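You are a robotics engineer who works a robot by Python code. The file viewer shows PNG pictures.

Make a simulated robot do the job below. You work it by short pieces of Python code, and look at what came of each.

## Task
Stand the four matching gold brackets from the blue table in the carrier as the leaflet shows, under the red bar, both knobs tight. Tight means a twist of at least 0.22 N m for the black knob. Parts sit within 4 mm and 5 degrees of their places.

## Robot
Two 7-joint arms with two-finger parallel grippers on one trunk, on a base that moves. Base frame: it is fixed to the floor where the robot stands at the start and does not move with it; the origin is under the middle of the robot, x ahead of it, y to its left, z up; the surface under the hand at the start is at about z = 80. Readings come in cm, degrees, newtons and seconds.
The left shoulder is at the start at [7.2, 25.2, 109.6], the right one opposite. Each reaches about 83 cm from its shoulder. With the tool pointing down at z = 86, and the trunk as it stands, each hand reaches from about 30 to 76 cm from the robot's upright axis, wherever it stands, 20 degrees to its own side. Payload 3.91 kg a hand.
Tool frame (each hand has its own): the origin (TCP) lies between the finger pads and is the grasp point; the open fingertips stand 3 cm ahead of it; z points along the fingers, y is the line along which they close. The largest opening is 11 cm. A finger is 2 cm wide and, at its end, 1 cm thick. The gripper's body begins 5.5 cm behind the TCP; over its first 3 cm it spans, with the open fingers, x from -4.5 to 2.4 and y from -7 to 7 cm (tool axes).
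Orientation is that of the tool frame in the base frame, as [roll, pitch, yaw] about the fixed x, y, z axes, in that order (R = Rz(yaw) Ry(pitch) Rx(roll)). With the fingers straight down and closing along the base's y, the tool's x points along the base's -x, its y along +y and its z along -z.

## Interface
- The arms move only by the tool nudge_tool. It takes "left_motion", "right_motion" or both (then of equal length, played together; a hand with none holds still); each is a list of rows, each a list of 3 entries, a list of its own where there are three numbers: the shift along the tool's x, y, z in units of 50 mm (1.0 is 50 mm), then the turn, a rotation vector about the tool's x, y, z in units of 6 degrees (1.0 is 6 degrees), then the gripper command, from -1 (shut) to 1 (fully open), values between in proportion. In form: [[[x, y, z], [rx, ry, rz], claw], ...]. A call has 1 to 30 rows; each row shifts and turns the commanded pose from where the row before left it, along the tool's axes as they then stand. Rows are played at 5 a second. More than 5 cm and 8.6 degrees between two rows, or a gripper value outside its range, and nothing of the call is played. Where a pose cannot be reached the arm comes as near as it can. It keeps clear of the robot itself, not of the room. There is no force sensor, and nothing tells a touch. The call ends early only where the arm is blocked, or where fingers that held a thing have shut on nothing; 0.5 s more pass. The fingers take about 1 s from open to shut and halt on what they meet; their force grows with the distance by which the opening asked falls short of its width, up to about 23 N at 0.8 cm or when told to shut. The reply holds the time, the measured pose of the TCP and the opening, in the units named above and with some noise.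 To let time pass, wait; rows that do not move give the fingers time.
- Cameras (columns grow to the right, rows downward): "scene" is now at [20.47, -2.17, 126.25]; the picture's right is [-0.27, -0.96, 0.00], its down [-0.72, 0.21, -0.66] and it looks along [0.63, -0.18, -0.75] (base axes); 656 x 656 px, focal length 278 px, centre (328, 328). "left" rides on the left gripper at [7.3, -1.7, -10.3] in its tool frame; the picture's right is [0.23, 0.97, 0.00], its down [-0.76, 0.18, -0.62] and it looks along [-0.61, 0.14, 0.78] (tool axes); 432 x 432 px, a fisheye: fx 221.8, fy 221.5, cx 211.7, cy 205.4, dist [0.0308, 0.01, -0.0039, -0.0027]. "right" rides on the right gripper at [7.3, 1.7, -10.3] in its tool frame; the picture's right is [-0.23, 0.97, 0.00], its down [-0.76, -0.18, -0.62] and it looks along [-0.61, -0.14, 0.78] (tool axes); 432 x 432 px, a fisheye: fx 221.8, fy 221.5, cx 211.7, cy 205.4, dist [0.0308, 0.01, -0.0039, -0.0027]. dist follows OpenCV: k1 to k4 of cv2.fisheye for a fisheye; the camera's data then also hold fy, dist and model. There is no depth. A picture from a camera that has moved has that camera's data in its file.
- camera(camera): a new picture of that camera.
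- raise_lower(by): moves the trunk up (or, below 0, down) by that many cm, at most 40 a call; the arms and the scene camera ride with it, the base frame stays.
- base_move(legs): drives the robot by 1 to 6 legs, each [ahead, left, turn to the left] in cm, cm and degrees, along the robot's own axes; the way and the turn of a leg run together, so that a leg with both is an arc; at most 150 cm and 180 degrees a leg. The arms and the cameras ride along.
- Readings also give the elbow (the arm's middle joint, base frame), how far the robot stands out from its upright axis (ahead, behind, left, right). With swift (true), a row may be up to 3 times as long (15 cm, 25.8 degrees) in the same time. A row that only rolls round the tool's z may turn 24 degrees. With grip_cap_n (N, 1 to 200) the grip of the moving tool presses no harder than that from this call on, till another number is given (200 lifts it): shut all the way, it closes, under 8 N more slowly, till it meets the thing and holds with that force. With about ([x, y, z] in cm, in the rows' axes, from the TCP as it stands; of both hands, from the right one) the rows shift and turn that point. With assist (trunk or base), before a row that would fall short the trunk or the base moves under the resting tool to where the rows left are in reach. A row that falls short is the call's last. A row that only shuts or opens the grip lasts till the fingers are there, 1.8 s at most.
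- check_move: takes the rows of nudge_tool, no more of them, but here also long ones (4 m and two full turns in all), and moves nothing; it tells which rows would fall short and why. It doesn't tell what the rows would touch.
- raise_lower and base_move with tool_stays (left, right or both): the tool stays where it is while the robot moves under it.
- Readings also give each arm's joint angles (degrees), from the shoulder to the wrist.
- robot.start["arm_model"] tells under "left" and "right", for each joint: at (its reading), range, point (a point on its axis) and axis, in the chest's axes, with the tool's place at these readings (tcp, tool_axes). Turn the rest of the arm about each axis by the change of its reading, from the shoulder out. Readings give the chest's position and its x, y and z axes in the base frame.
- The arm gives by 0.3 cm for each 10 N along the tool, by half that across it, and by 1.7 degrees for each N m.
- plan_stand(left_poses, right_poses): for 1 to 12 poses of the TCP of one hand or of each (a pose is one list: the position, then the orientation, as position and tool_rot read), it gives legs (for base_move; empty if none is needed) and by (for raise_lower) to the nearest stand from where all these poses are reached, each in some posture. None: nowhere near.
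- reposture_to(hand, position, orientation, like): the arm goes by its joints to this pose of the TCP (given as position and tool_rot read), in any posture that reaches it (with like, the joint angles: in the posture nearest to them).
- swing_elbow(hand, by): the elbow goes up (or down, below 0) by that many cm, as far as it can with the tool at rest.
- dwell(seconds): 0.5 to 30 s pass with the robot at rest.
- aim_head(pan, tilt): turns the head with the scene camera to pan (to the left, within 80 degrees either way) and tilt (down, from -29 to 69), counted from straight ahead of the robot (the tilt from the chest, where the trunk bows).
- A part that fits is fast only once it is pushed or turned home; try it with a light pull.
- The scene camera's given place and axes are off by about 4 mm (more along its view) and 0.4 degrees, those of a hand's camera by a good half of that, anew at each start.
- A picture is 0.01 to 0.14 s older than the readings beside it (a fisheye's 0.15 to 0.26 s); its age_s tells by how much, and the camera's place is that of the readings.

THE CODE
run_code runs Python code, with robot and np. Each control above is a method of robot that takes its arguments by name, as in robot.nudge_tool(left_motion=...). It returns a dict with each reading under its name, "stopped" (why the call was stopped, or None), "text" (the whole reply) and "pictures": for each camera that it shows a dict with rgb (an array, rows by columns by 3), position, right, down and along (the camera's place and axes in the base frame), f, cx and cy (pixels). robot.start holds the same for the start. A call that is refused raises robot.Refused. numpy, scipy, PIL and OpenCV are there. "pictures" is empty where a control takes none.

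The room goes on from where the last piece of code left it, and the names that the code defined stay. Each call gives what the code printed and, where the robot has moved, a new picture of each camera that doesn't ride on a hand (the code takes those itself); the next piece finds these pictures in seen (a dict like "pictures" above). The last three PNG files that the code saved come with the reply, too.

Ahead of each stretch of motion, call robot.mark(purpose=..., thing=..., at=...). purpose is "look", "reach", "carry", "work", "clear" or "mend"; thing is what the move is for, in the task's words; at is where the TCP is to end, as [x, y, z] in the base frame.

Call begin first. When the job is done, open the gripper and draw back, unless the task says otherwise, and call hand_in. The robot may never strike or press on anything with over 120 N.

Request:
begin()

```text
The code runs in /workdir/runs/start0.
time: 0.0
left_position: [46.14, 28.75, 110.61]
left_tool_rot: [-180.0, 0.0, 180.0]
left_grip_width: 10.99
left_joint angles: [-0.5, 134.7, 45.6, 104.5, 127.4, -85.8, 41.8]
left_elbow: [21.5, 47.53, 129.9]
right_position: [42.35, -8.67, 116.23]
right_tool_rot: [179.9, -0.1, 179.8]
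right_grip_width: 11.01
right_joint angles: [139.2, 22.7, -67.9, 97.9, -66.3, 115.2, -95.8]
right_elbow: [36.55, -35.68, 121.17]
trunk travel left (down, up): [-36.0, 15.4]
robot x, y, heading: [0.09, -0.02, 0.0]
stands out: [51.4, 30.4, 55.5, 42.6]
chest position: [5.54, 0.07, 110.57]
chest axes: [[0.8654, 0.0, -0.501], [0.0, 1.0, 0.0], [0.501, 0.0, 0.8654]]
head pan, tilt: [-16.0, 48.8]
at 0 s; pictures: scene
```

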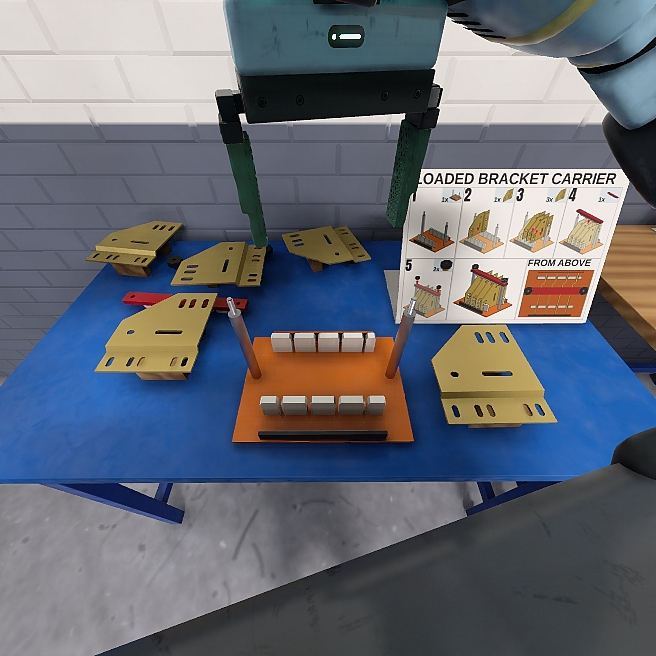

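```python
from PIL import Image
import cv2, json
print(robot.start.keys())
print(robot.start['text'])
print(robot.start['arm_model'])
P={}
for c in ['scene','left','right']:
    r=robot.camera(camera=c)
    p=r['pictures'][c]; P[c]=p
    print(c,{k:v for k,v in p.items() if k!='rgb'})
    Image.fromarray(p['rgb']).save(f'{c}0.png')
def crop(p,box,scale,name):
    im=Image.fromarray(p['rgb'] if isinstance(p,dict) else p).crop(box)
    im=im.resize((int(im.width*scale),int(im.height*scale)),Image.LANCZOS); im.save(name)
crop(P['scene'],(390,160,640,330),5,'leaf.png')
```

```text
dict_keys(['stopped', 'text', 'time', 'left_position', 'left_tool_rot', 'left_grip_width', 'left_joint angles', 'left_elbow', 'right_position', 'right_tool_rot', 'right_grip_width', 'right_joint angles', 'right_elbow', 'trunk travel left (down, up)', 'robot x, y, heading', 'stands out', 'chest position', 'chest axes', 'head pan, tilt', 'pictures', 'arm_model'])
time: 0.0
left_position: [46.14, 28.75, 110.61]
left_tool_rot: [-180.0, 0.0, 180.0]
left_grip_width: 10.99
left_joint angles: [-0.5, 134.7, 45.6, 104.5, 127.4, -85.8, 41.8]
left_elbow: [21.5, 47.53, 129.9]
right_position: [42.35, -8.67, 116.23]
right_tool_rot: [179.9, -0.1, 179.8]
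right_grip_width: 11.01
right_joint angles: [139.2, 22.7, -67.9, 97.9, -66.3, 115.2, -95.8]
right_elbow: [36.55, -35.68, 121.17]
trunk travel left (down, up): [-36.0, 15.4]
robot x, y, heading: [0.09, -0.02, 0.0]
stands out: [51.4, 30.4, 55.5, 42.6]
chest position: [5.54, 0.07, 110.57]
chest axes: [[0.8654, 0.0, -0.501], [0.0, 1.0, 0.0], [0.501, 0.0, 0.8654]]
head pan, tilt: [-16.0, 48.8]
{'left': {'at': [-0.52, 134.68, 45.59, 104.48, 127.44, -85.81, 41.76], 'range': [[-66.0, 170.0], [-23.0, 147.0], [-147.0, 147.0], [2.0, 144.0], [-164.0, 164.0], [-115.0, 115.0], [-172.0, 172.0]], 'point': [[2.0, 18.2, 0.0], [2.0, 25.2, 0.0], [2.06, 32.3, 7.02], [4.32, 47.35, 24.91], [11.56, 42.51, 30.37], [25.77, 28.64, 36.84], [28.53, 28.64, 32.08]], 'axis': [[0.0, -1.0, 0.0], [1.0, 0.0, -0.009], [-0.0064, -0.711, -0.7032], [0.7099, 0.4921, -0.504], [-0.6803, 0.6642, -0.3097], [-0.5763, -0.746, -0.3338], [-0.5012, 0.0, 0.8653]], 'slides': [False, False, False, False, False, False, False], 'tcp': [35.29, 28.64, 20.4], 'tool_axes': [[-0.8653, 0.0, -0.5012], [0.0, 1.0, -0.0001], [0.5012, 0.0, -0.8653]]}, 'right': {'at': [139.19, 22.67, -67.91, 97.88, -66.29, 115.16, -95.75], 'range': [[-66.0, 170.0], [-23.0, 147.0], [-147.0, 147.0], [2.0, 144.0], [-164.0, 164.0], [-115.0, 115.0], [-172.0, 172.0]], 'point': [[2.0, -18.2, 0.0], [2.0, -25.2, 0.0], [8.02, -29.05, 6.97], [21.92, -35.46, 24.79], [22.38, -27.41, 31.16], [19.6, -8.62, 39.84], [22.35, -8.61, 35.08]], 'axis': [[0.0, -1.0, 0.0], [0.7568, 0.0, -0.6536], [0.6031, -0.3855, 0.6983], [-0.796, -0.3469, 0.496], [-0.1333, 0.8998, 0.4155], [-0.8607, 0.1028, -0.4987], [0.5015, 0.0013, -0.8652]], 'slides': [False, False, False, False, False, False, False], 'tcp': [29.12, -8.59, 23.4], 'tool_axes': [[-0.8652, 0.0026, -0.5015], [0.0016, 1.0, 0.0024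], [0.5015, 0.0013, -0.8652]]}}
scene {'position': array([ 20.47,  -2.17, 126.25]), 'right': array([-0.2748, -0.9615,  0.    ]), 'down': array([-0.7233,  0.2067, -0.6589]), 'along': array([ 0.6335, -0.1811, -0.7523]), 'f': 278.0, 'cx': 328.0, 'cy': 328.0, 'age_s': 0.047}
left {'position': array([ 38.77,  26.9 , 120.99]), 'right': array([-2.286e-01,  9.735e-01, -1.000e-04]), 'down': array([0.7617, 0.1789, 0.6229]), 'along': array([ 0.6064,  0.1423, -0.7823]), 'f': 221.8, 'cx': 211.7, 'cy': 205.4, 'fy': 221.5, 'dist': array([ 0.0308,  0.01  , -0.0039, -0.0027]), 'model': 'fisheye', 'age_s': 0.168}
right {'position': array([ 35.06,  -7.07, 126.46]), 'right': array([0.2304, 0.9731, 0.0018]), 'down': array([ 0.7601, -0.1811,  0.624 ]), 'along': array([ 0.6076, -0.1425, -0.7814]), 'f': 221.8, 'cx': 211.7, 'cy': 205.4, 'fy': 221.5, 'dist': array([ 0.0308,  0.01  , -0.0039, -0.0027]), 'model': 'fisheye', 'age_s': 0.228}
at 0 s; pictures: left0.png, right0.png, leaf.png
```

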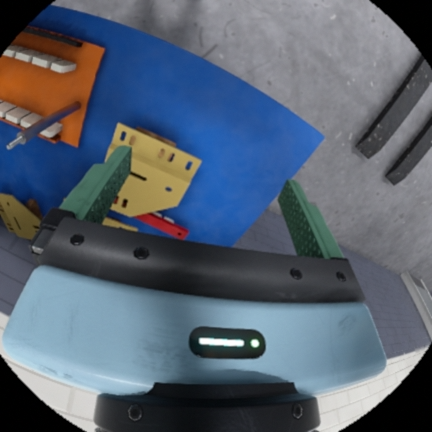

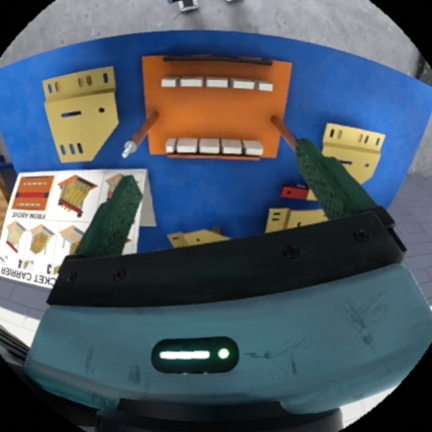

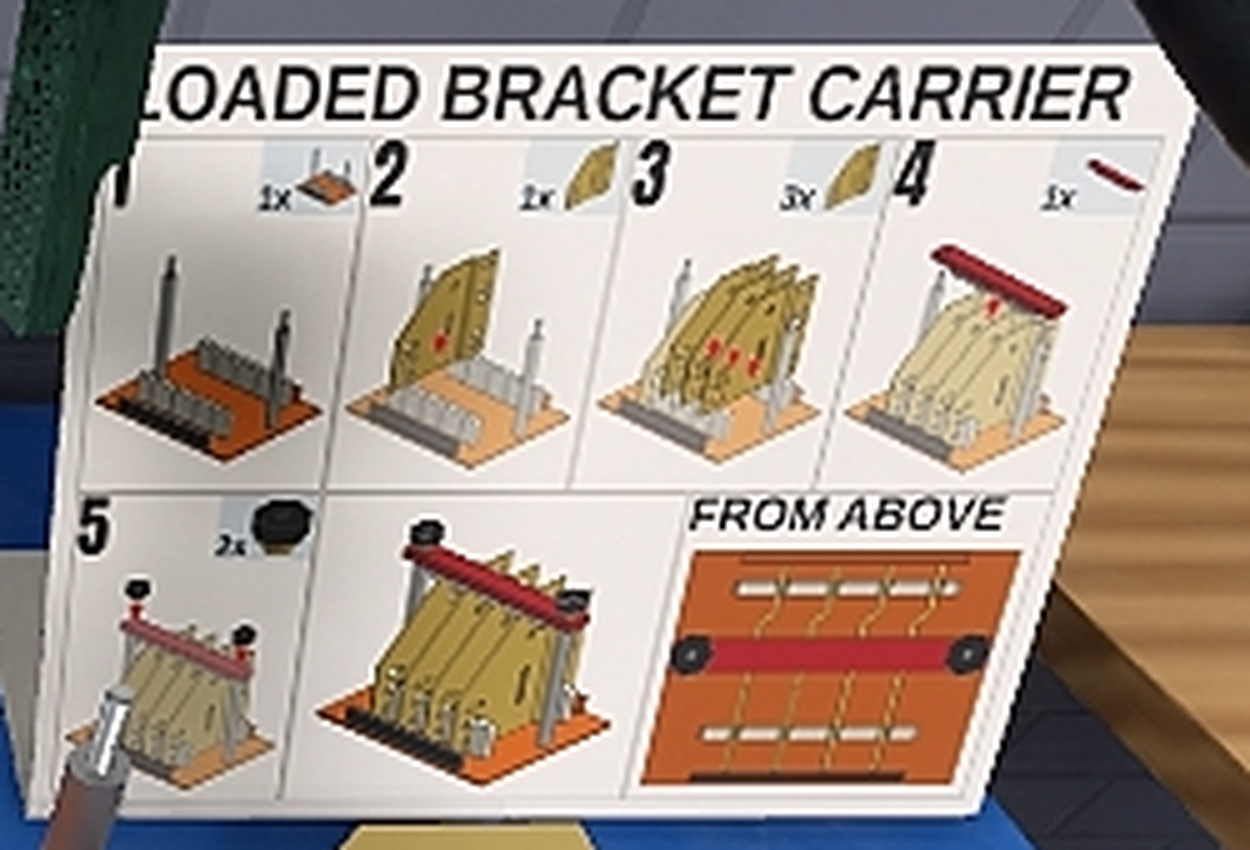

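```python
crop(P['scene'],(70,205,290,395),5.5,'a.png')
crop(P['scene'],(220,205,430,455),5,'b.png')
crop(P['scene'],(410,310,580,445),6,'c.png')
```

```text
at 0 s; pictures: a.png, b.png, c.png
```

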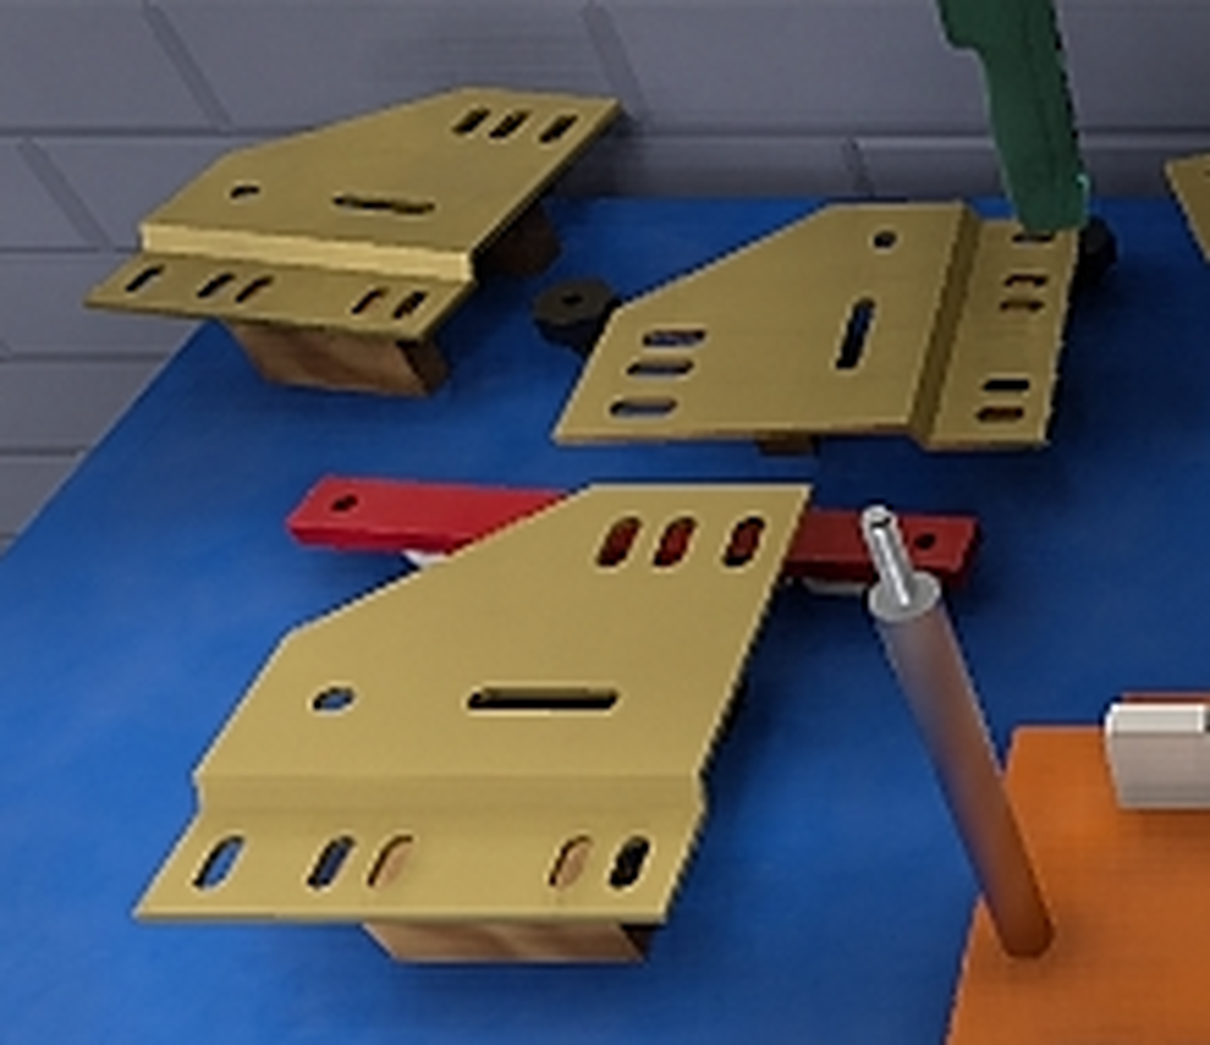

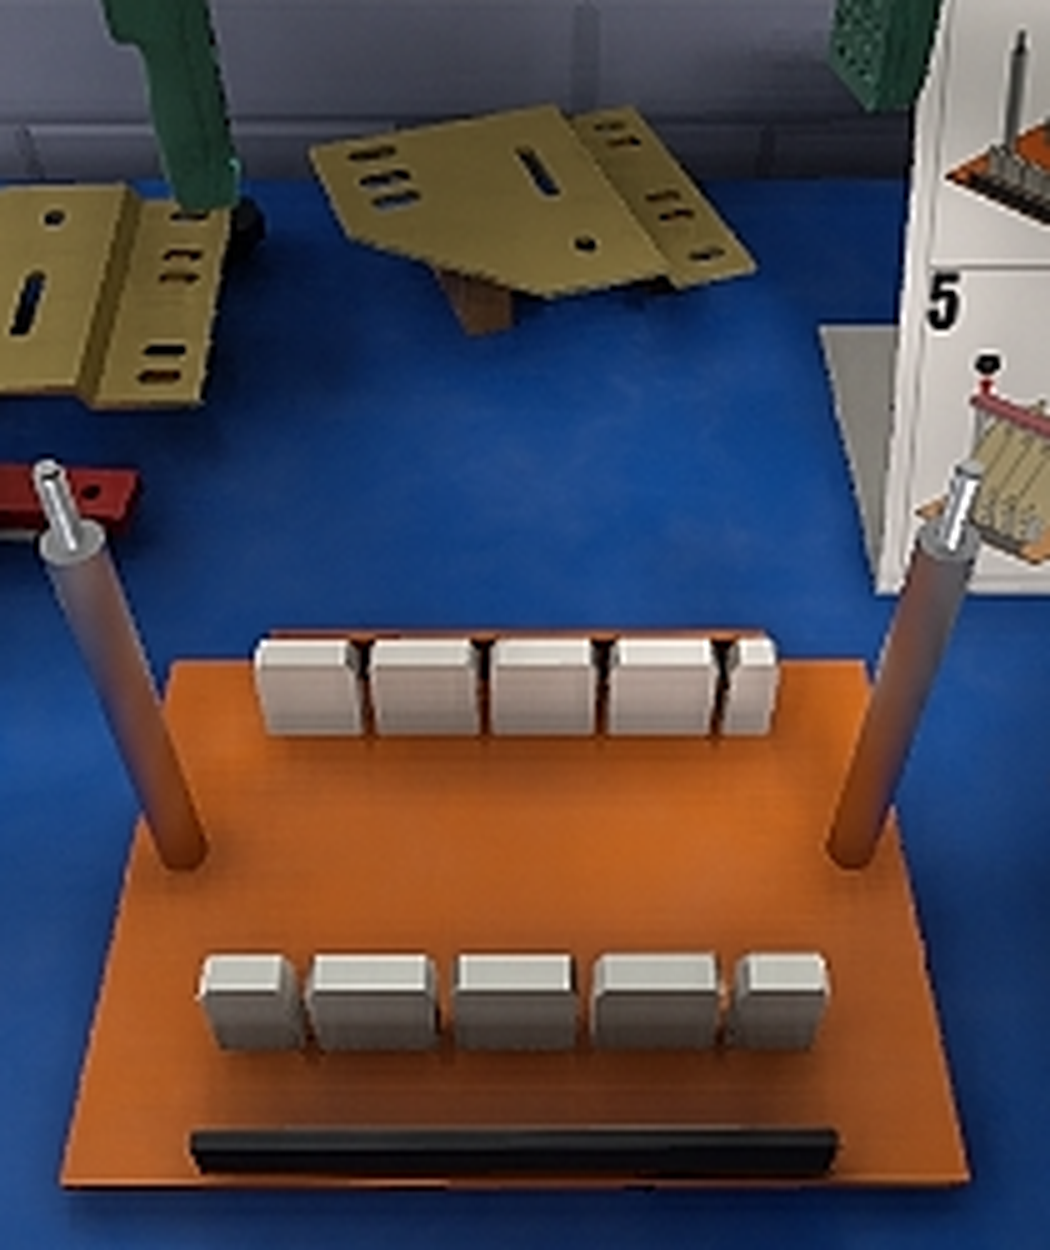

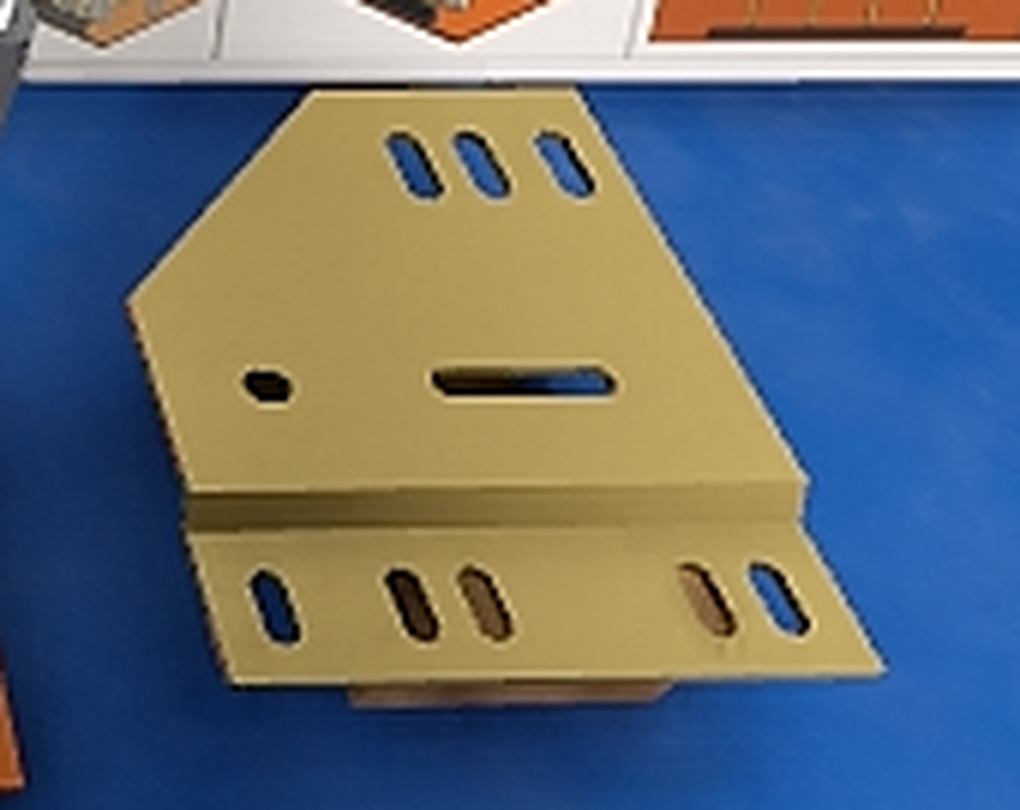

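```python
from PIL import ImageDraw
def gcrop(p,box,scale,name,step=10,pts=None,lines=None,gamma=1.0):
    a=p['rgb'] if isinstance(p,dict) else p
    if gamma!=1.0: a=(255*(a/255.)**gamma).astype(np.uint8)
    im=Image.fromarray(a).crop(box)
    im=im.resize((int(im.width*scale),int(im.height*scale)),Image.BICUBIC)
    d=ImageDraw.Draw(im)
    T=lambda u,v:((u+0.5-box[0])*scale,(v+0.5-box[1])*scale)
    if step:
        for u in range((box[0]//step+1)*step,box[2],step):
            x,_=T(u,0); d.line([(x,0),(x,6)],fill=(255,255,0)); d.text((x-8,7),str(u),fill=(255,255,0))
        for v in range((box[1]//step+1)*step,box[3],step):
            _,y=T(0,v); d.line([(0,y),(6,y)],fill=(255,255,0)); d.text((8,y-5),str(v),fill=(255,255,0))
    if pts is not None:
        for u,v in pts:
            x,y=T(u,v); d.line([(x-4,y),(x+4,y)],fill=(0,255,0)); d.line([(x,y-4),(x,y+4)],fill=(0,255,0))
    if lines is not None:
        for L in lines:
            d.line([T(u,v) for u,v in L],fill=(0,255,0),width=1)
    im.save(name)
def ray(p,u,v):
    x=(u-p['cx'])/p['f']; y=(v-p['cy'])/p.get('fy',p['f'])
    if p.get('model')=='fisheye':
        td=np.hypot(x,y); k=p['dist']; t=td
        for _ in range(20):
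            t=t-(t*(1+k[0]*t**2+k[1]*t**4+k[2]*t**6+k[3]*t**8)-td)/(1+3*k[0]*t**2+5*k[1]*t**4+7*k[2]*t**6+9*k[3]*t**8)
        s=np.sin(t)/max(td,1e-9); d=np.array([x*s,y*s,np.cos(t)])
    else: d=np.array([x,y,1.])
    d=d[0]*p['right']+d[1]*p['down']+d[2]*p['along']
    return d/np.linalg.norm(d)
def proj(p,X):
    X=np.atleast_2d(np.array(X,float))-p['position']
    x=X@p['right']; y=X@p['down']; z=X@p['along']
    if p.get('model')=='fisheye':
        r=np.hypot(x,y); t=np.arctan2(r,z); k=p['dist']
        td=t*(1+k[0]*t**2+k[1]*t**4+k[2]*t**6+k[3]*t**8)
        s=td/np.maximum(r,1e-9)
        return np.c_[p['cx']+p['f']*x*s,p['cy']+p['fy']*y*s]
    return np.c_[p['cx']+p['f']*x/z,p['cy']+p['f']*y/z]
def onz(p,u,v,z):
    d=ray(p,u,v); return p['position']+d*(z-p['position'][2])/d[2]
def tri(obs):
    A=np.zeros((3,3));b=np.zeros(3)
    for p,u,v in obs:
        d=ray(p,u,v);M=np.eye(3)-np.outer(d,d);A+=M;b+=M@p['position']
    X=np.linalg.solve(A,b)
    return X,[np.round(proj(p,X)[0]-[u,v],1) for p,u,v in obs]
np.set_printoptions(precision=2,suppress=True,linewidth=160)
gcrop(P['right'],(30,40,190,180),7,'a.png')
gcrop(P['right'],(150,40,400,250),5,'b.png')
gcrop(P['left'],(0,20,220,250),5,'c.png')
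```

```text
at 0 s; pictures: a.png, b.png, c.png
```

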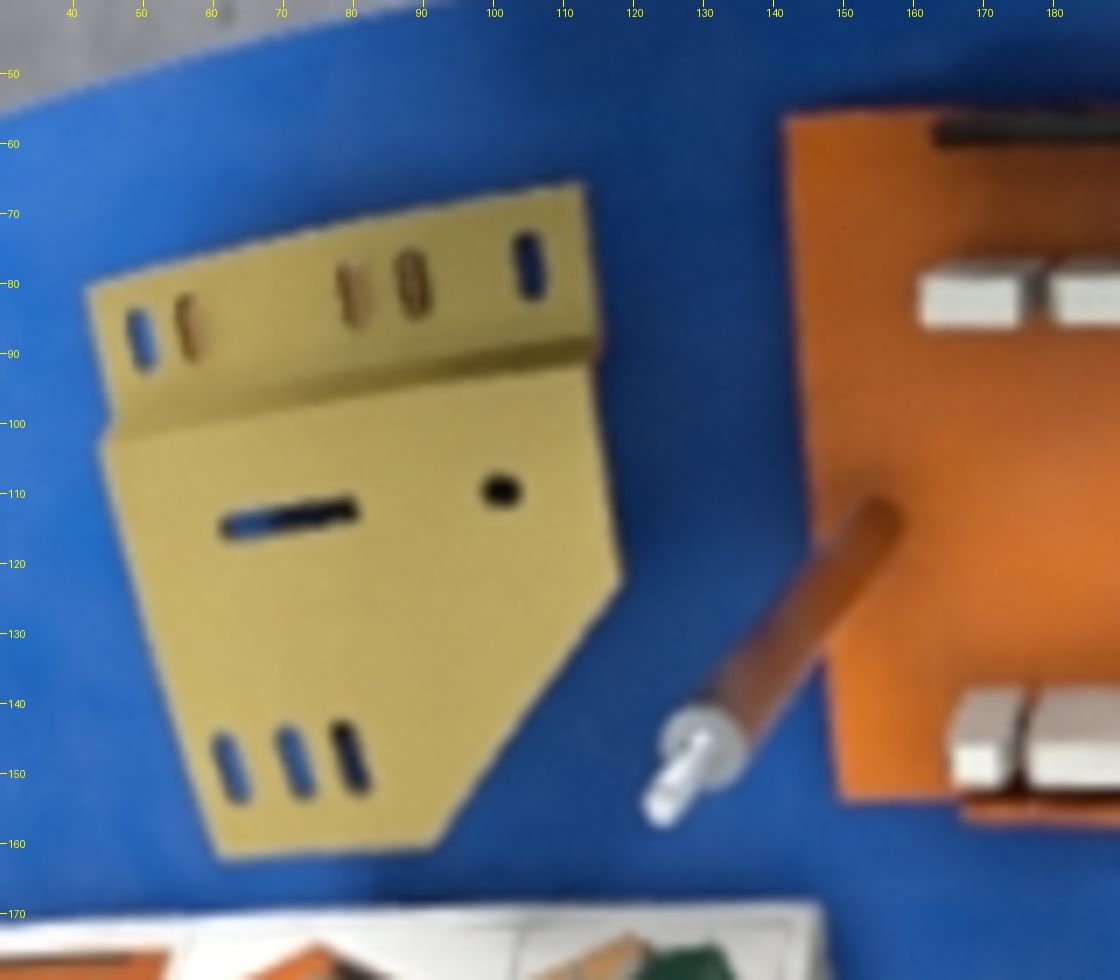

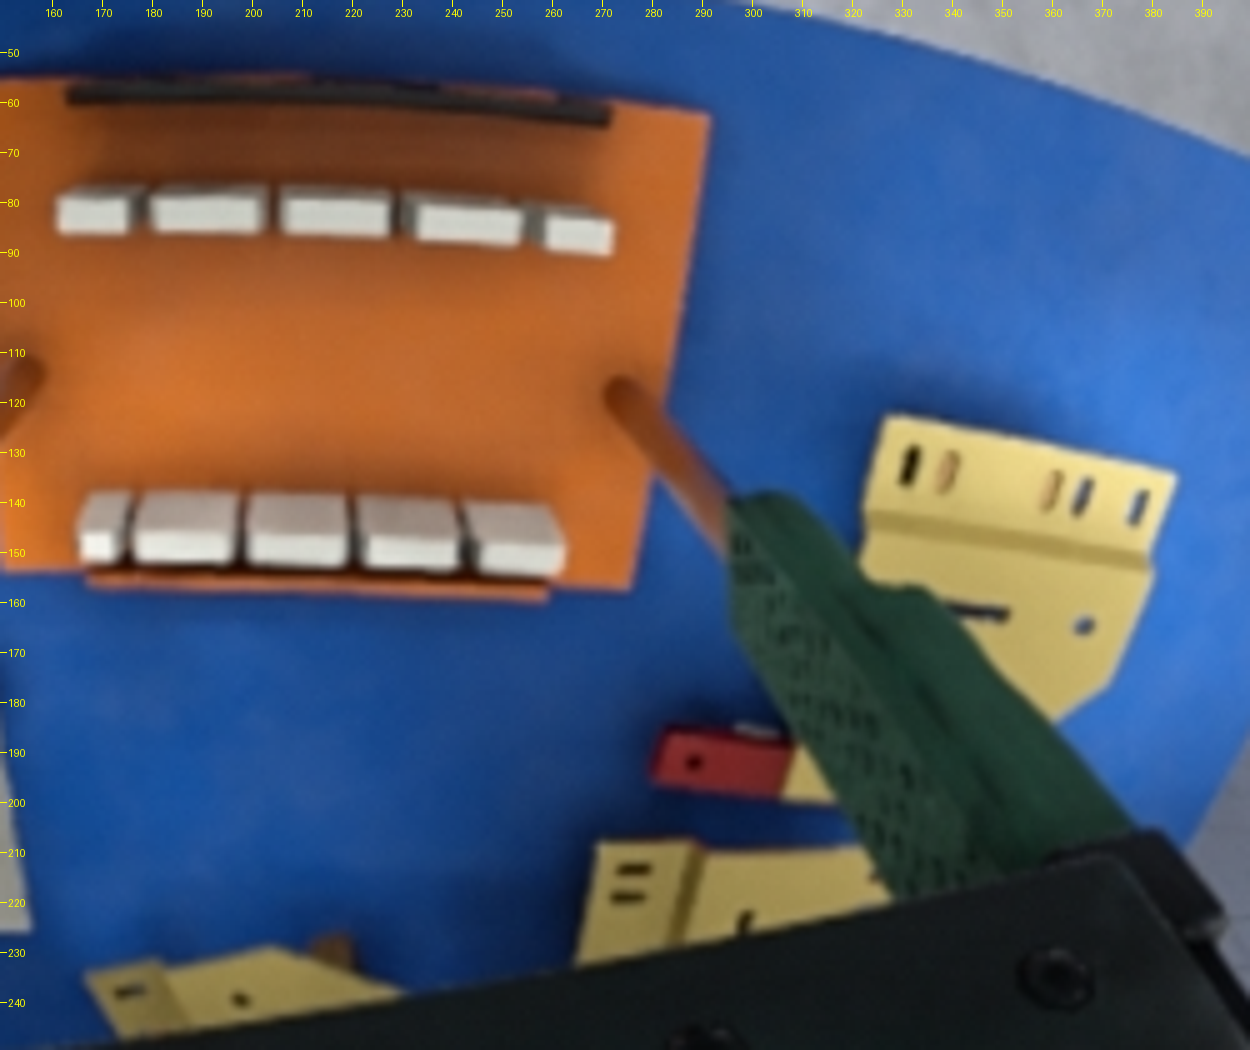

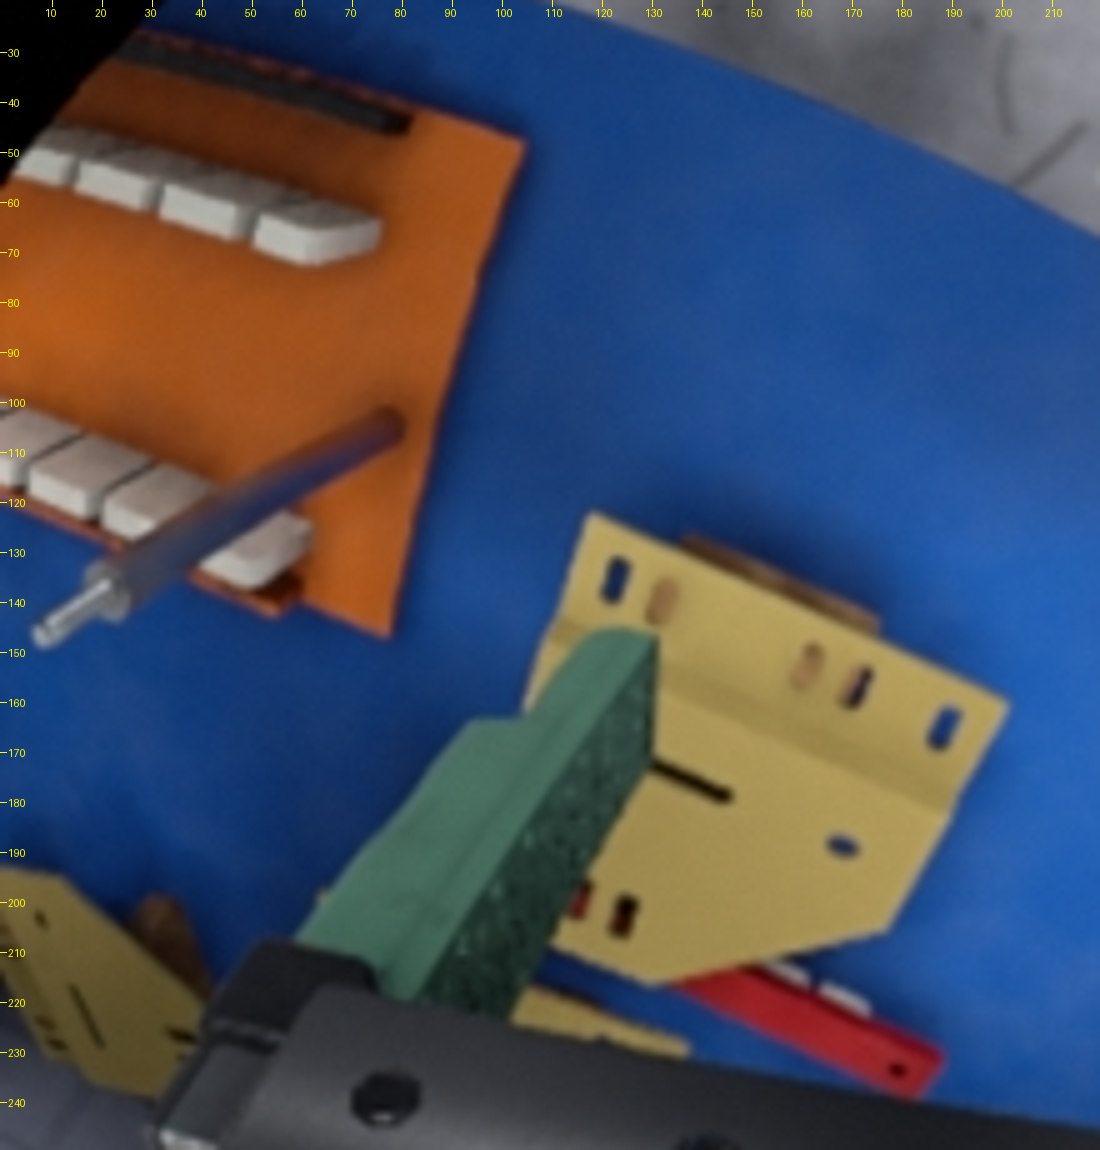

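```python
S,L,R_=P['scene'],P['left'],P['right']
def z2(box,s): return lambda x,y:(box[0]+x/s-0.5,box[1]+y/s-0.5)
sa=z2((70,205),5.5); sb=z2((220,205),5); sc=z2((410,310),6)
ra=z2((30,40),7); rb=z2((150,40),5); lc=z2((0,20),5)
pts={
'A_fl_long':[(S,*sc(886,668)),(R_,*ra(85,287))],
'A_fl_top':[(S,*sc(233,683)),(R_,*ra(583,182))],
'A_m_long':[(S,*sc(808,478)),(R_,*ra(100,447))],
'A_m_top':[(S,*sc(192,490)),(R_,*ra(590,362))],
'A_ch_top':[(S,*sc(130,298)),(R_,*ra(623,580))],
'A_ch_n':[(S,*sc(313,90)),(R_,*ra(433,848))],
'A_n_long':[(S,*sc(577,90)),(R_,*ra(220,860))],
'A_hole':[(S,*sc(268,385)),(R_,*ra(501,490))],
'B_fl_long':[(S,*sa(664,915)),(R_,*rb(886,413)),(L,*lc(591,511))],
'B_fl_top':[(S,*sa(135,913)),(R_,*rb(1177,474)),(L,*lc(1010,705))],
'B_hole':[(S,*sa(333,699)),(R_,*rb(1084,626)),(L,*lc(843,846))],
'B_ch_top':[(S,*sa(287,634)),(R_,*rb(1109,686)),(L,*lc(888,930))],
'B_ch_n':[(S,*sa(590,486)),(L,*lc(650,985))],
'c_nl':[(S,*sb(62,1183)),(R_,*rb(711,114)),(L,*lc(526,142))],
'c_fl':[(S,*sb(173,661)),(R_,*rb(631,590)),(L,*lc(390,638))],
'c_nr':[(S,*sb(969,1180)),(R_,*ra(783,117))],
'c_fr':[(S,*sb(864,660)),(R_,*ra(840,800))],
'postL_tip':[(S,*sb(48,468)),(L,*lc(44,635))],
'postL_sh':[(S,*sb(73,541)),(L,*lc(107,592))],
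'postR_tip':[(S,*sb(970,468)),(R_,*ra(661,807))],
'postR_sh':[(S,*sb(948,541)),(R_,*ra(703,747))],
'barholeR':[(S,*sa(925,541)),(R_,*rb(694,763))],
'barholeL':[(S,*sa(345,503)),(L,*lc(897,1070))],
'D_hole':[(S,*sb(585,244)),(R_,*rb(240,999)),(L,*lc(41,918))],
}
for k,o in pts.items():
    X,e=tri(o); print(k,X,*e)
```

```text
A_fl_long [ 27.46 -40.7   85.04] [ 1.1 -0.2] [ 0.6 -0.1]
A_fl_top [ 31.63 -24.37  85.2 ] [ 0.7 -0.1] [ 0.6 -0. ]
A_m_long [ 32.13 -41.84  86.09] [ 0.7 -0.2] [ 0.4 -0.1]
A_m_top [ 36.23 -25.49  86.41] [ 0.4 -0. ] [ 0.3 -0. ]
A_ch_top [ 42.19 -27.03  86.41] [ 0.2 -0. ] [ 0.2 -0. ]
A_ch_n [ 48.11 -37.24  85.97] [ 0.4 -0.1] [ 0.3 -0.1]
A_n_long [ 46.05 -45.97  85.51] [ 0.4 -0.1] [ 0.3 -0.1]
A_hole [ 38.6  -29.44  86.23] [ 0.7 -0.1] [ 0.6 -0.1]
B_fl_long [52.06 13.45 84.99] [1.1 0.8] [1.2 2.1] [ 0.2 -1.8]
B_fl_top [56.42 29.23 85.37] [1.1 0.6] [0.9 1.9] [ 0.3 -1.9]
B_hole [63.27 24.16 86.3 ] [1.2 0.7] [1.  1.6] [ 0.1 -1.3]
B_ch_top [67.06 26.39 86.27] [0.7 0.8] [0.7 1.3] [-0.  -0.9]
B_ch_n [72.46 16.58 86.53] [ 0.  -0.2] [ 0.1 -0.2]
c_nl [39.78  8.21 80.73] [0.8 0.2] [0.8 2.2] [ 0.4 -2.3]
c_fl [60.55  2.51 80.81] [0.5 0.4] [0.7 1.6] [ 0.1 -1.4]
c_nr [ 31.73 -19.71  81.32] [ 1.5 -0.1] [ 1.2 -0. ]
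c_fr [ 52.26 -25.39  81.4 ] [ 0.8 -0.1] [ 0.7 -0. ]
postL_tip [ 51.29   3.1  100.34] [ 0.  -0.3] [ 0.1 -0.3]
postL_sh [51.26  3.11 97.6 ] [ 0.1 -0.6] [ 0.3 -0.6]
postR_tip [ 44.06 -21.06 100.61] [ 0.7 -0.2] [ 0.7 -0.1]
postR_sh [ 44.05 -21.1   97.79] [ 0.8 -0.2] [ 0.8 -0.1]
barholeR [68.78  4.54 83.64] [1.1 0.3] [0.9 0.3]
barholeL [78.59 27.96 83.09] [ 0.  -0.1] [ 0. -0.]
D_hole [ 77.78 -20.89  85.75] [0.4 0.9] [0.7 1.3] [-0.1 -0.6]
at 0 s; pictures: none, as the robot has not moved
```

```python
import time
def snap(c,n=6):
    ps=[];rs=[]
    for i in range(n):
        r=robot.camera(camera=c); ps.append(r['pictures'][c]); rs.append(r)
    p=dict(ps[-1]); p['rgb']=np.mean([q['rgb'].astype(float) for q in ps],0).round().astype(np.uint8)
    for k in ['position','right','down','along']: p[k]=np.mean([q[k] for q in ps],0)
    p['sd']=np.std([q['position'] for q in ps],0); p['cam']=c; p['r']=rs[-1]
    return p
S0=snap('scene');L0=snap('left');R0=snap('right')
print(S0['sd'],L0['sd'],R0['sd'],S0['position'],L0['position'],R0['position'])
print(S0['r']['text']); print(S0['r'].keys())
th=np.radians(-15.8)
N=np.array([np.cos(th),np.sin(th),0]);E=np.array([np.sin(th),-np.cos(th),0]);Z=np.array([0,0,1.])
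def tab(X): X=np.array(X,float); return np.array([X@E,X@N,X[2]])
def bas(e,n,z): return e*E+n*N+z*Z
for k,o in pts.items(): print(k,tab(tri(o)[0]))
def ortho(p,z,er,nr,res,name=None,grid=5):
    es=np.arange(er[0],er[1],res); ns=np.arange(nr[1],nr[0],-res)
    ee,nn=np.meshgrid(es,ns); X=ee.reshape(-1,1)*E+nn.reshape(-1,1)*N+z*Z
    uv=proj(p,X).reshape(len(ns),len(es),2).astype(np.float32)
    a=cv2.remap(p['rgb'],uv[...,0],uv[...,1],cv2.INTER_CUBIC)
    im=Image.fromarray(a); d=ImageDraw.Draw(im)
    if grid:
      for e in np.arange(np.ceil(er[0]/grid)*grid,er[1],grid):
        d.text(((e-er[0])/res-5,2),str(int(e)),fill=(255,255,0))
        for n in np.arange(np.ceil(nr[0]/grid)*grid,nr[1],grid):
            x=(e-er[0])/res;y=(nr[1]-n)/res; d.ellipse([x-1,y-1,x+1,y+1],fill=(255,255,0)); d.text((2,y-5),str(int(n)),fill=(255,255,0))
    if name: im.save(name)
    return im
ortho(S0,86.2,(-75,60),(15,105),0.1,'a.png')
ortho(S0,80,(-75,60),(15,105),0.1,'b.png')
crop(S0,(455,185,620,325),8,'c.png')
```

```text
[0. 0. 0.] [0. 0. 0.] [0. 0. 0.] [ 20.47  -2.17 126.25] [ 38.77  26.9  120.99] [ 35.06  -7.07 126.46]
taken
dict_keys(['stopped', 'text', 'taken', 'pictures'])
A_fl_long [31.68 37.51 85.04]
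A_fl_top [14.84 37.07 85.2 ]
A_m_long [31.51 42.31 86.09]
A_m_top [14.66 41.8  86.41]
A_ch_top [14.52 47.95 86.41]
A_ch_n [22.73 56.43 85.97]
A_n_long [31.69 56.83 85.51]
A_hole [17.82 45.15 86.23]
B_fl_long [-27.12  46.43  84.99]
B_fl_top [-43.48  46.33  85.37]
B_hole [-40.48  54.3   86.3 ]
B_ch_top [-43.65  57.34  86.27]
B_ch_n [-35.69  65.21  86.53]
c_nl [-18.73  36.04  80.73]
c_fl [-18.9   57.58  80.81]
c_nr [10.33 35.9  81.32]
c_fr [10.2 57.2 81.4]
postL_tip [-16.95  48.5  100.34]
postL_sh [-16.95  48.48  97.6 ]
postR_tip [  8.27  48.13 100.61]
postR_sh [ 8.31 48.13 97.79]
barholeR [-23.09  64.94  83.64]
barholeL [-48.31  68.01  83.09]
D_hole [-1.08 80.52 85.75]
at 0 s; pictures: a.png, b.png, c.png
```

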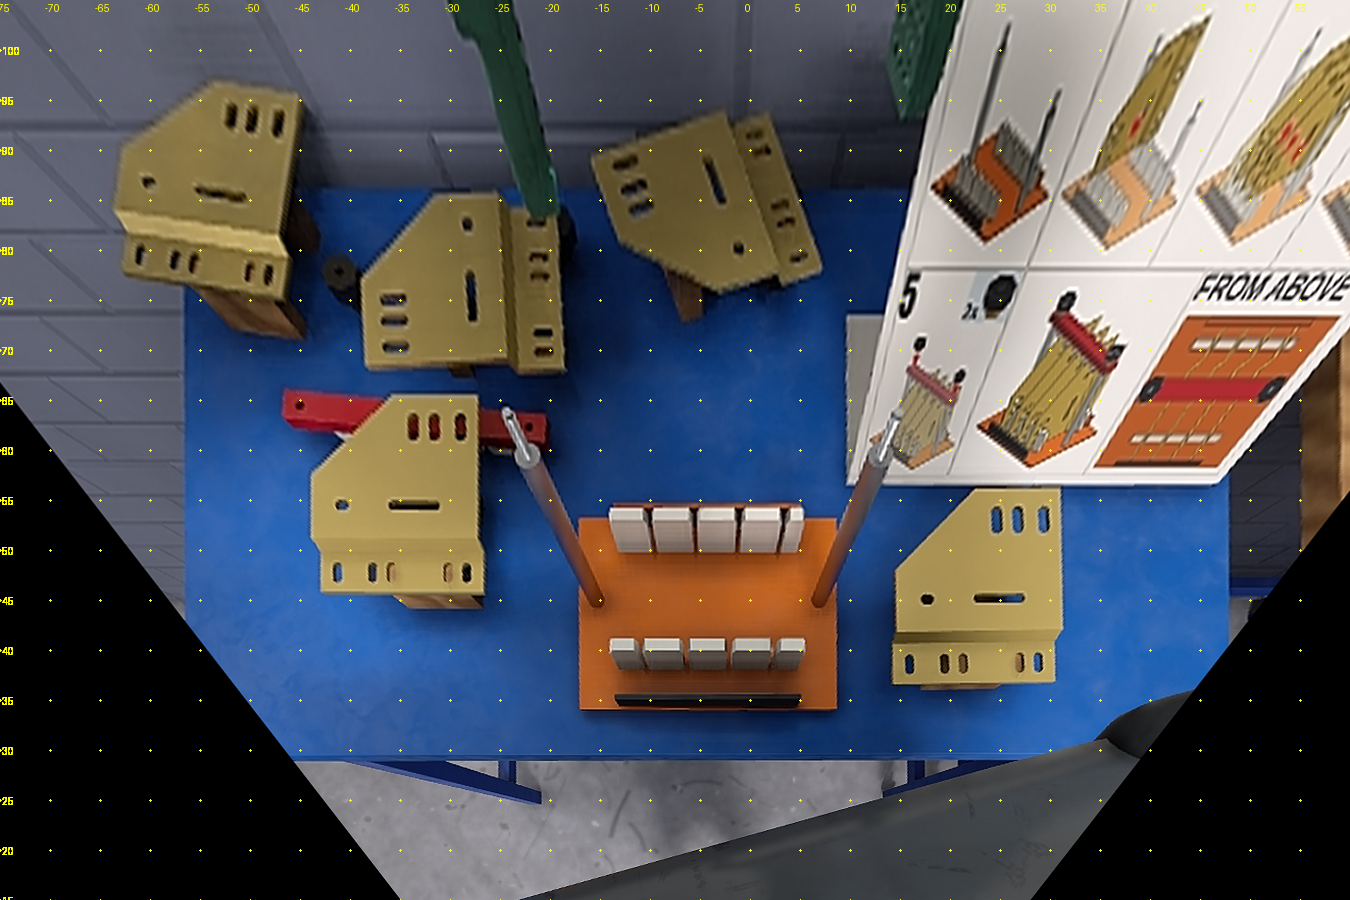

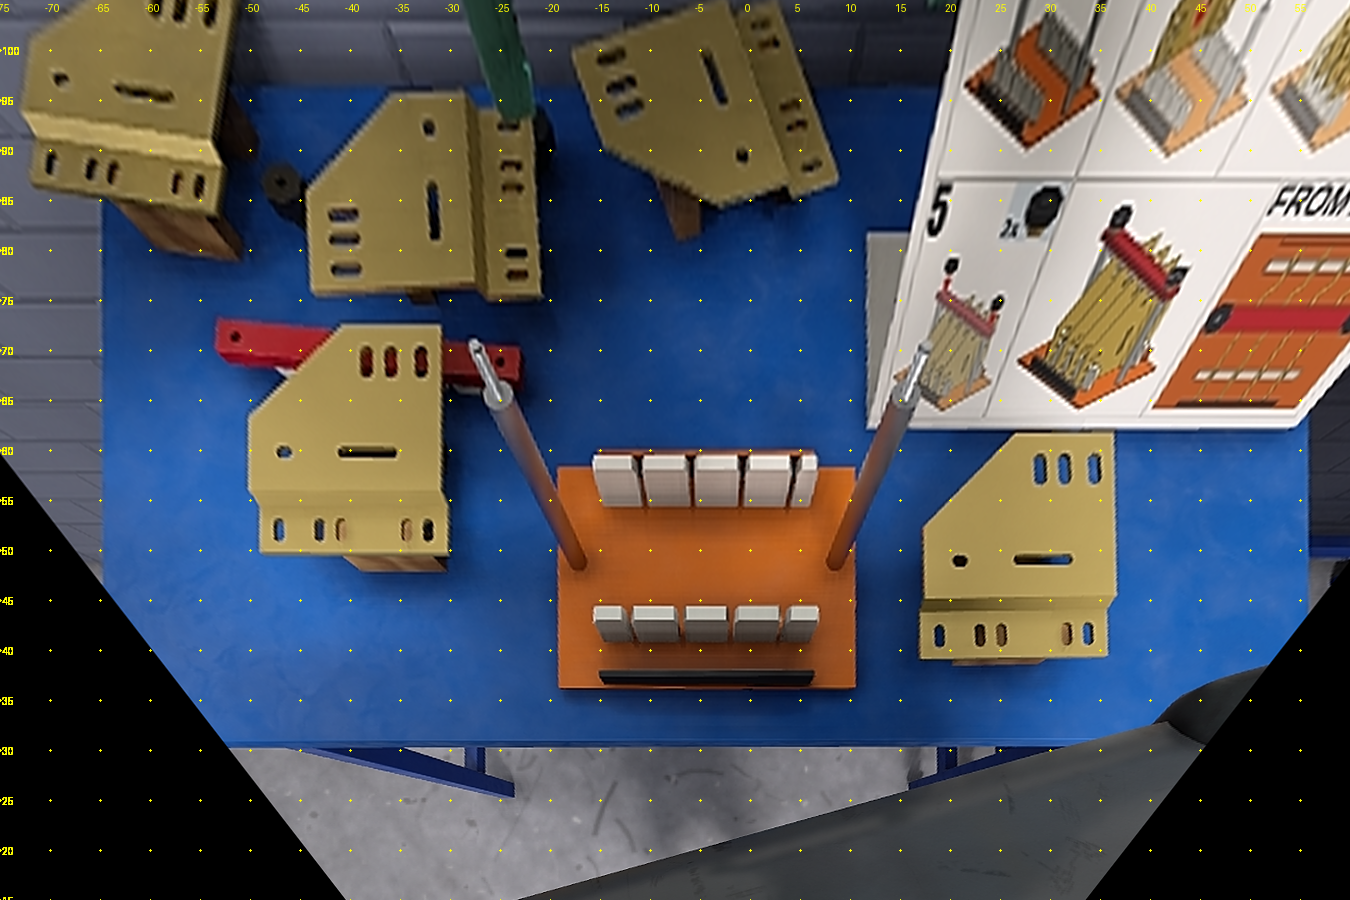

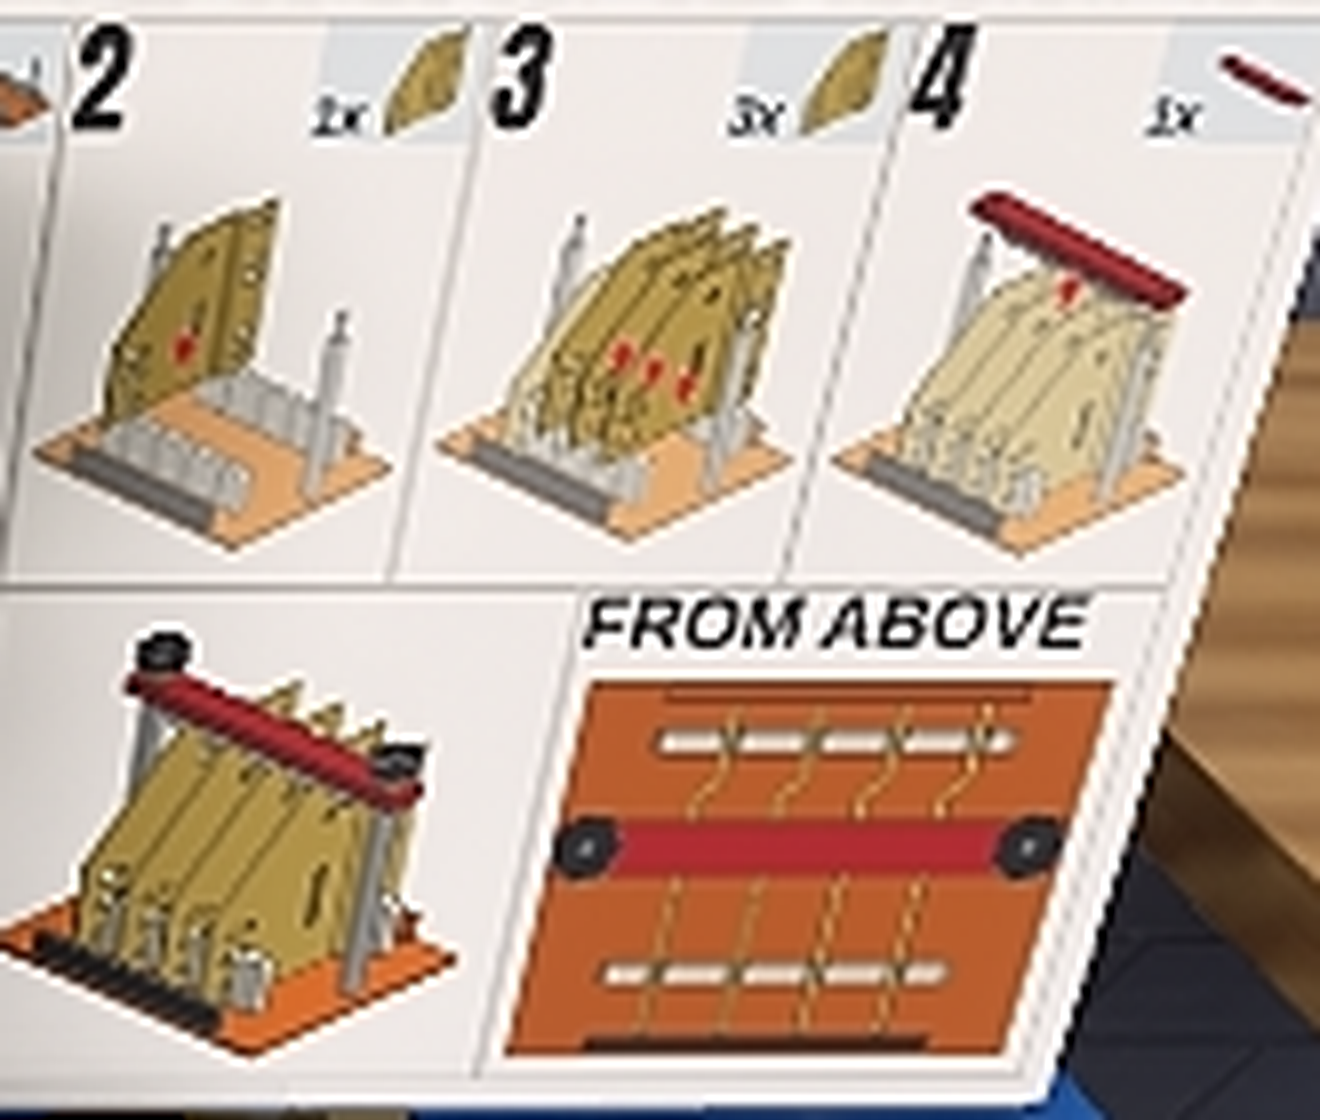

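```python
from scipy.spatial.transform import Rotation as Rot
def Rof(rpy): return Rot.from_euler('xyz',rpy,degrees=True).as_matrix()
def rpy(R): return Rot.from_matrix(R).as_euler('xyz',degrees=True)
st=robot.start
pr=np.array(st['right_position']);Rr=Rof(st['right_tool_rot'])
def ontool(p,u,v,pt,Rt,ax,val):
    o=Rt.T@(p['position']-pt); d=Rt.T@ray(p,u,v); return o+d*(val-o[ax])/d[ax]
for nm,(u,v),x in [('railL_b',(246,123),2.4),('railR_b',(428,110),2.4),('railL_t',(239,77),2.4),('railR_t',(436,68),2.4),('bodyL',(224,5),2.4),('bodyR',(447,5),2.4),('carL',(216,92),1),('carR',(442,88),1),('tipL',(266,246),1),('tipLo',(255,246),1),('tipR',(393,226),1),('tipRo',(402,225),1)]:
    print(nm,ontool(S0,u,v,pr,Rr,0,x))
print(S0['r']['taken'])
for u,v in [(185,8),(235,2),(170,2)]: print('base?',onz(R0,u,v,10))
for u,v in [(365,155),(395,180),(425,55)]: print('floor bars',tab(onz(L0,u,v,2)))
print('table corner',tab(onz(L0,323,136,80)))
gcrop(S0,(200,0,460,260),4,'a.png',step=20,gamma=0.6)
gcrop(L0,(0,0,432,432),2.5,'b.png',step=20,gamma=0.7)
gcrop(S0,(0,0,656,656),1.8,'c.png',step=40,gamma=0.6)
```

```text
railL_b [ 2.4   5.72 -5.84]
railR_b [ 2.4  -5.67 -5.86]
railL_t [ 2.4   5.65 -7.77]
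railR_t [ 2.4  -5.6  -7.82]
bodyL [  2.4    5.75 -10.17]
bodyR [  2.4   -5.45 -10.22]
carL [ 1.    6.98 -7.03]
carR [ 1.   -7.23 -6.69]
tipL [1.   5.86 2.83]
tipLo [1.   6.73 2.68]
tipR [ 1.   -5.55  2.73]
tipRo [ 1.   -6.44  2.76]

base? [  9.61 -13.45  10.  ]
base? [12.    9.56 10.  ]
base? [  4.51 -19.34  10.  ]
floor bars [-151.52   24.84    2.  ]
floor bars [-195.37   21.09    2.  ]
floor bars [-140.77  -57.57    2.  ]
table corner [-63.48  31.31  80.  ]
at 0 s; pictures: a.png, b.png, c.png
```

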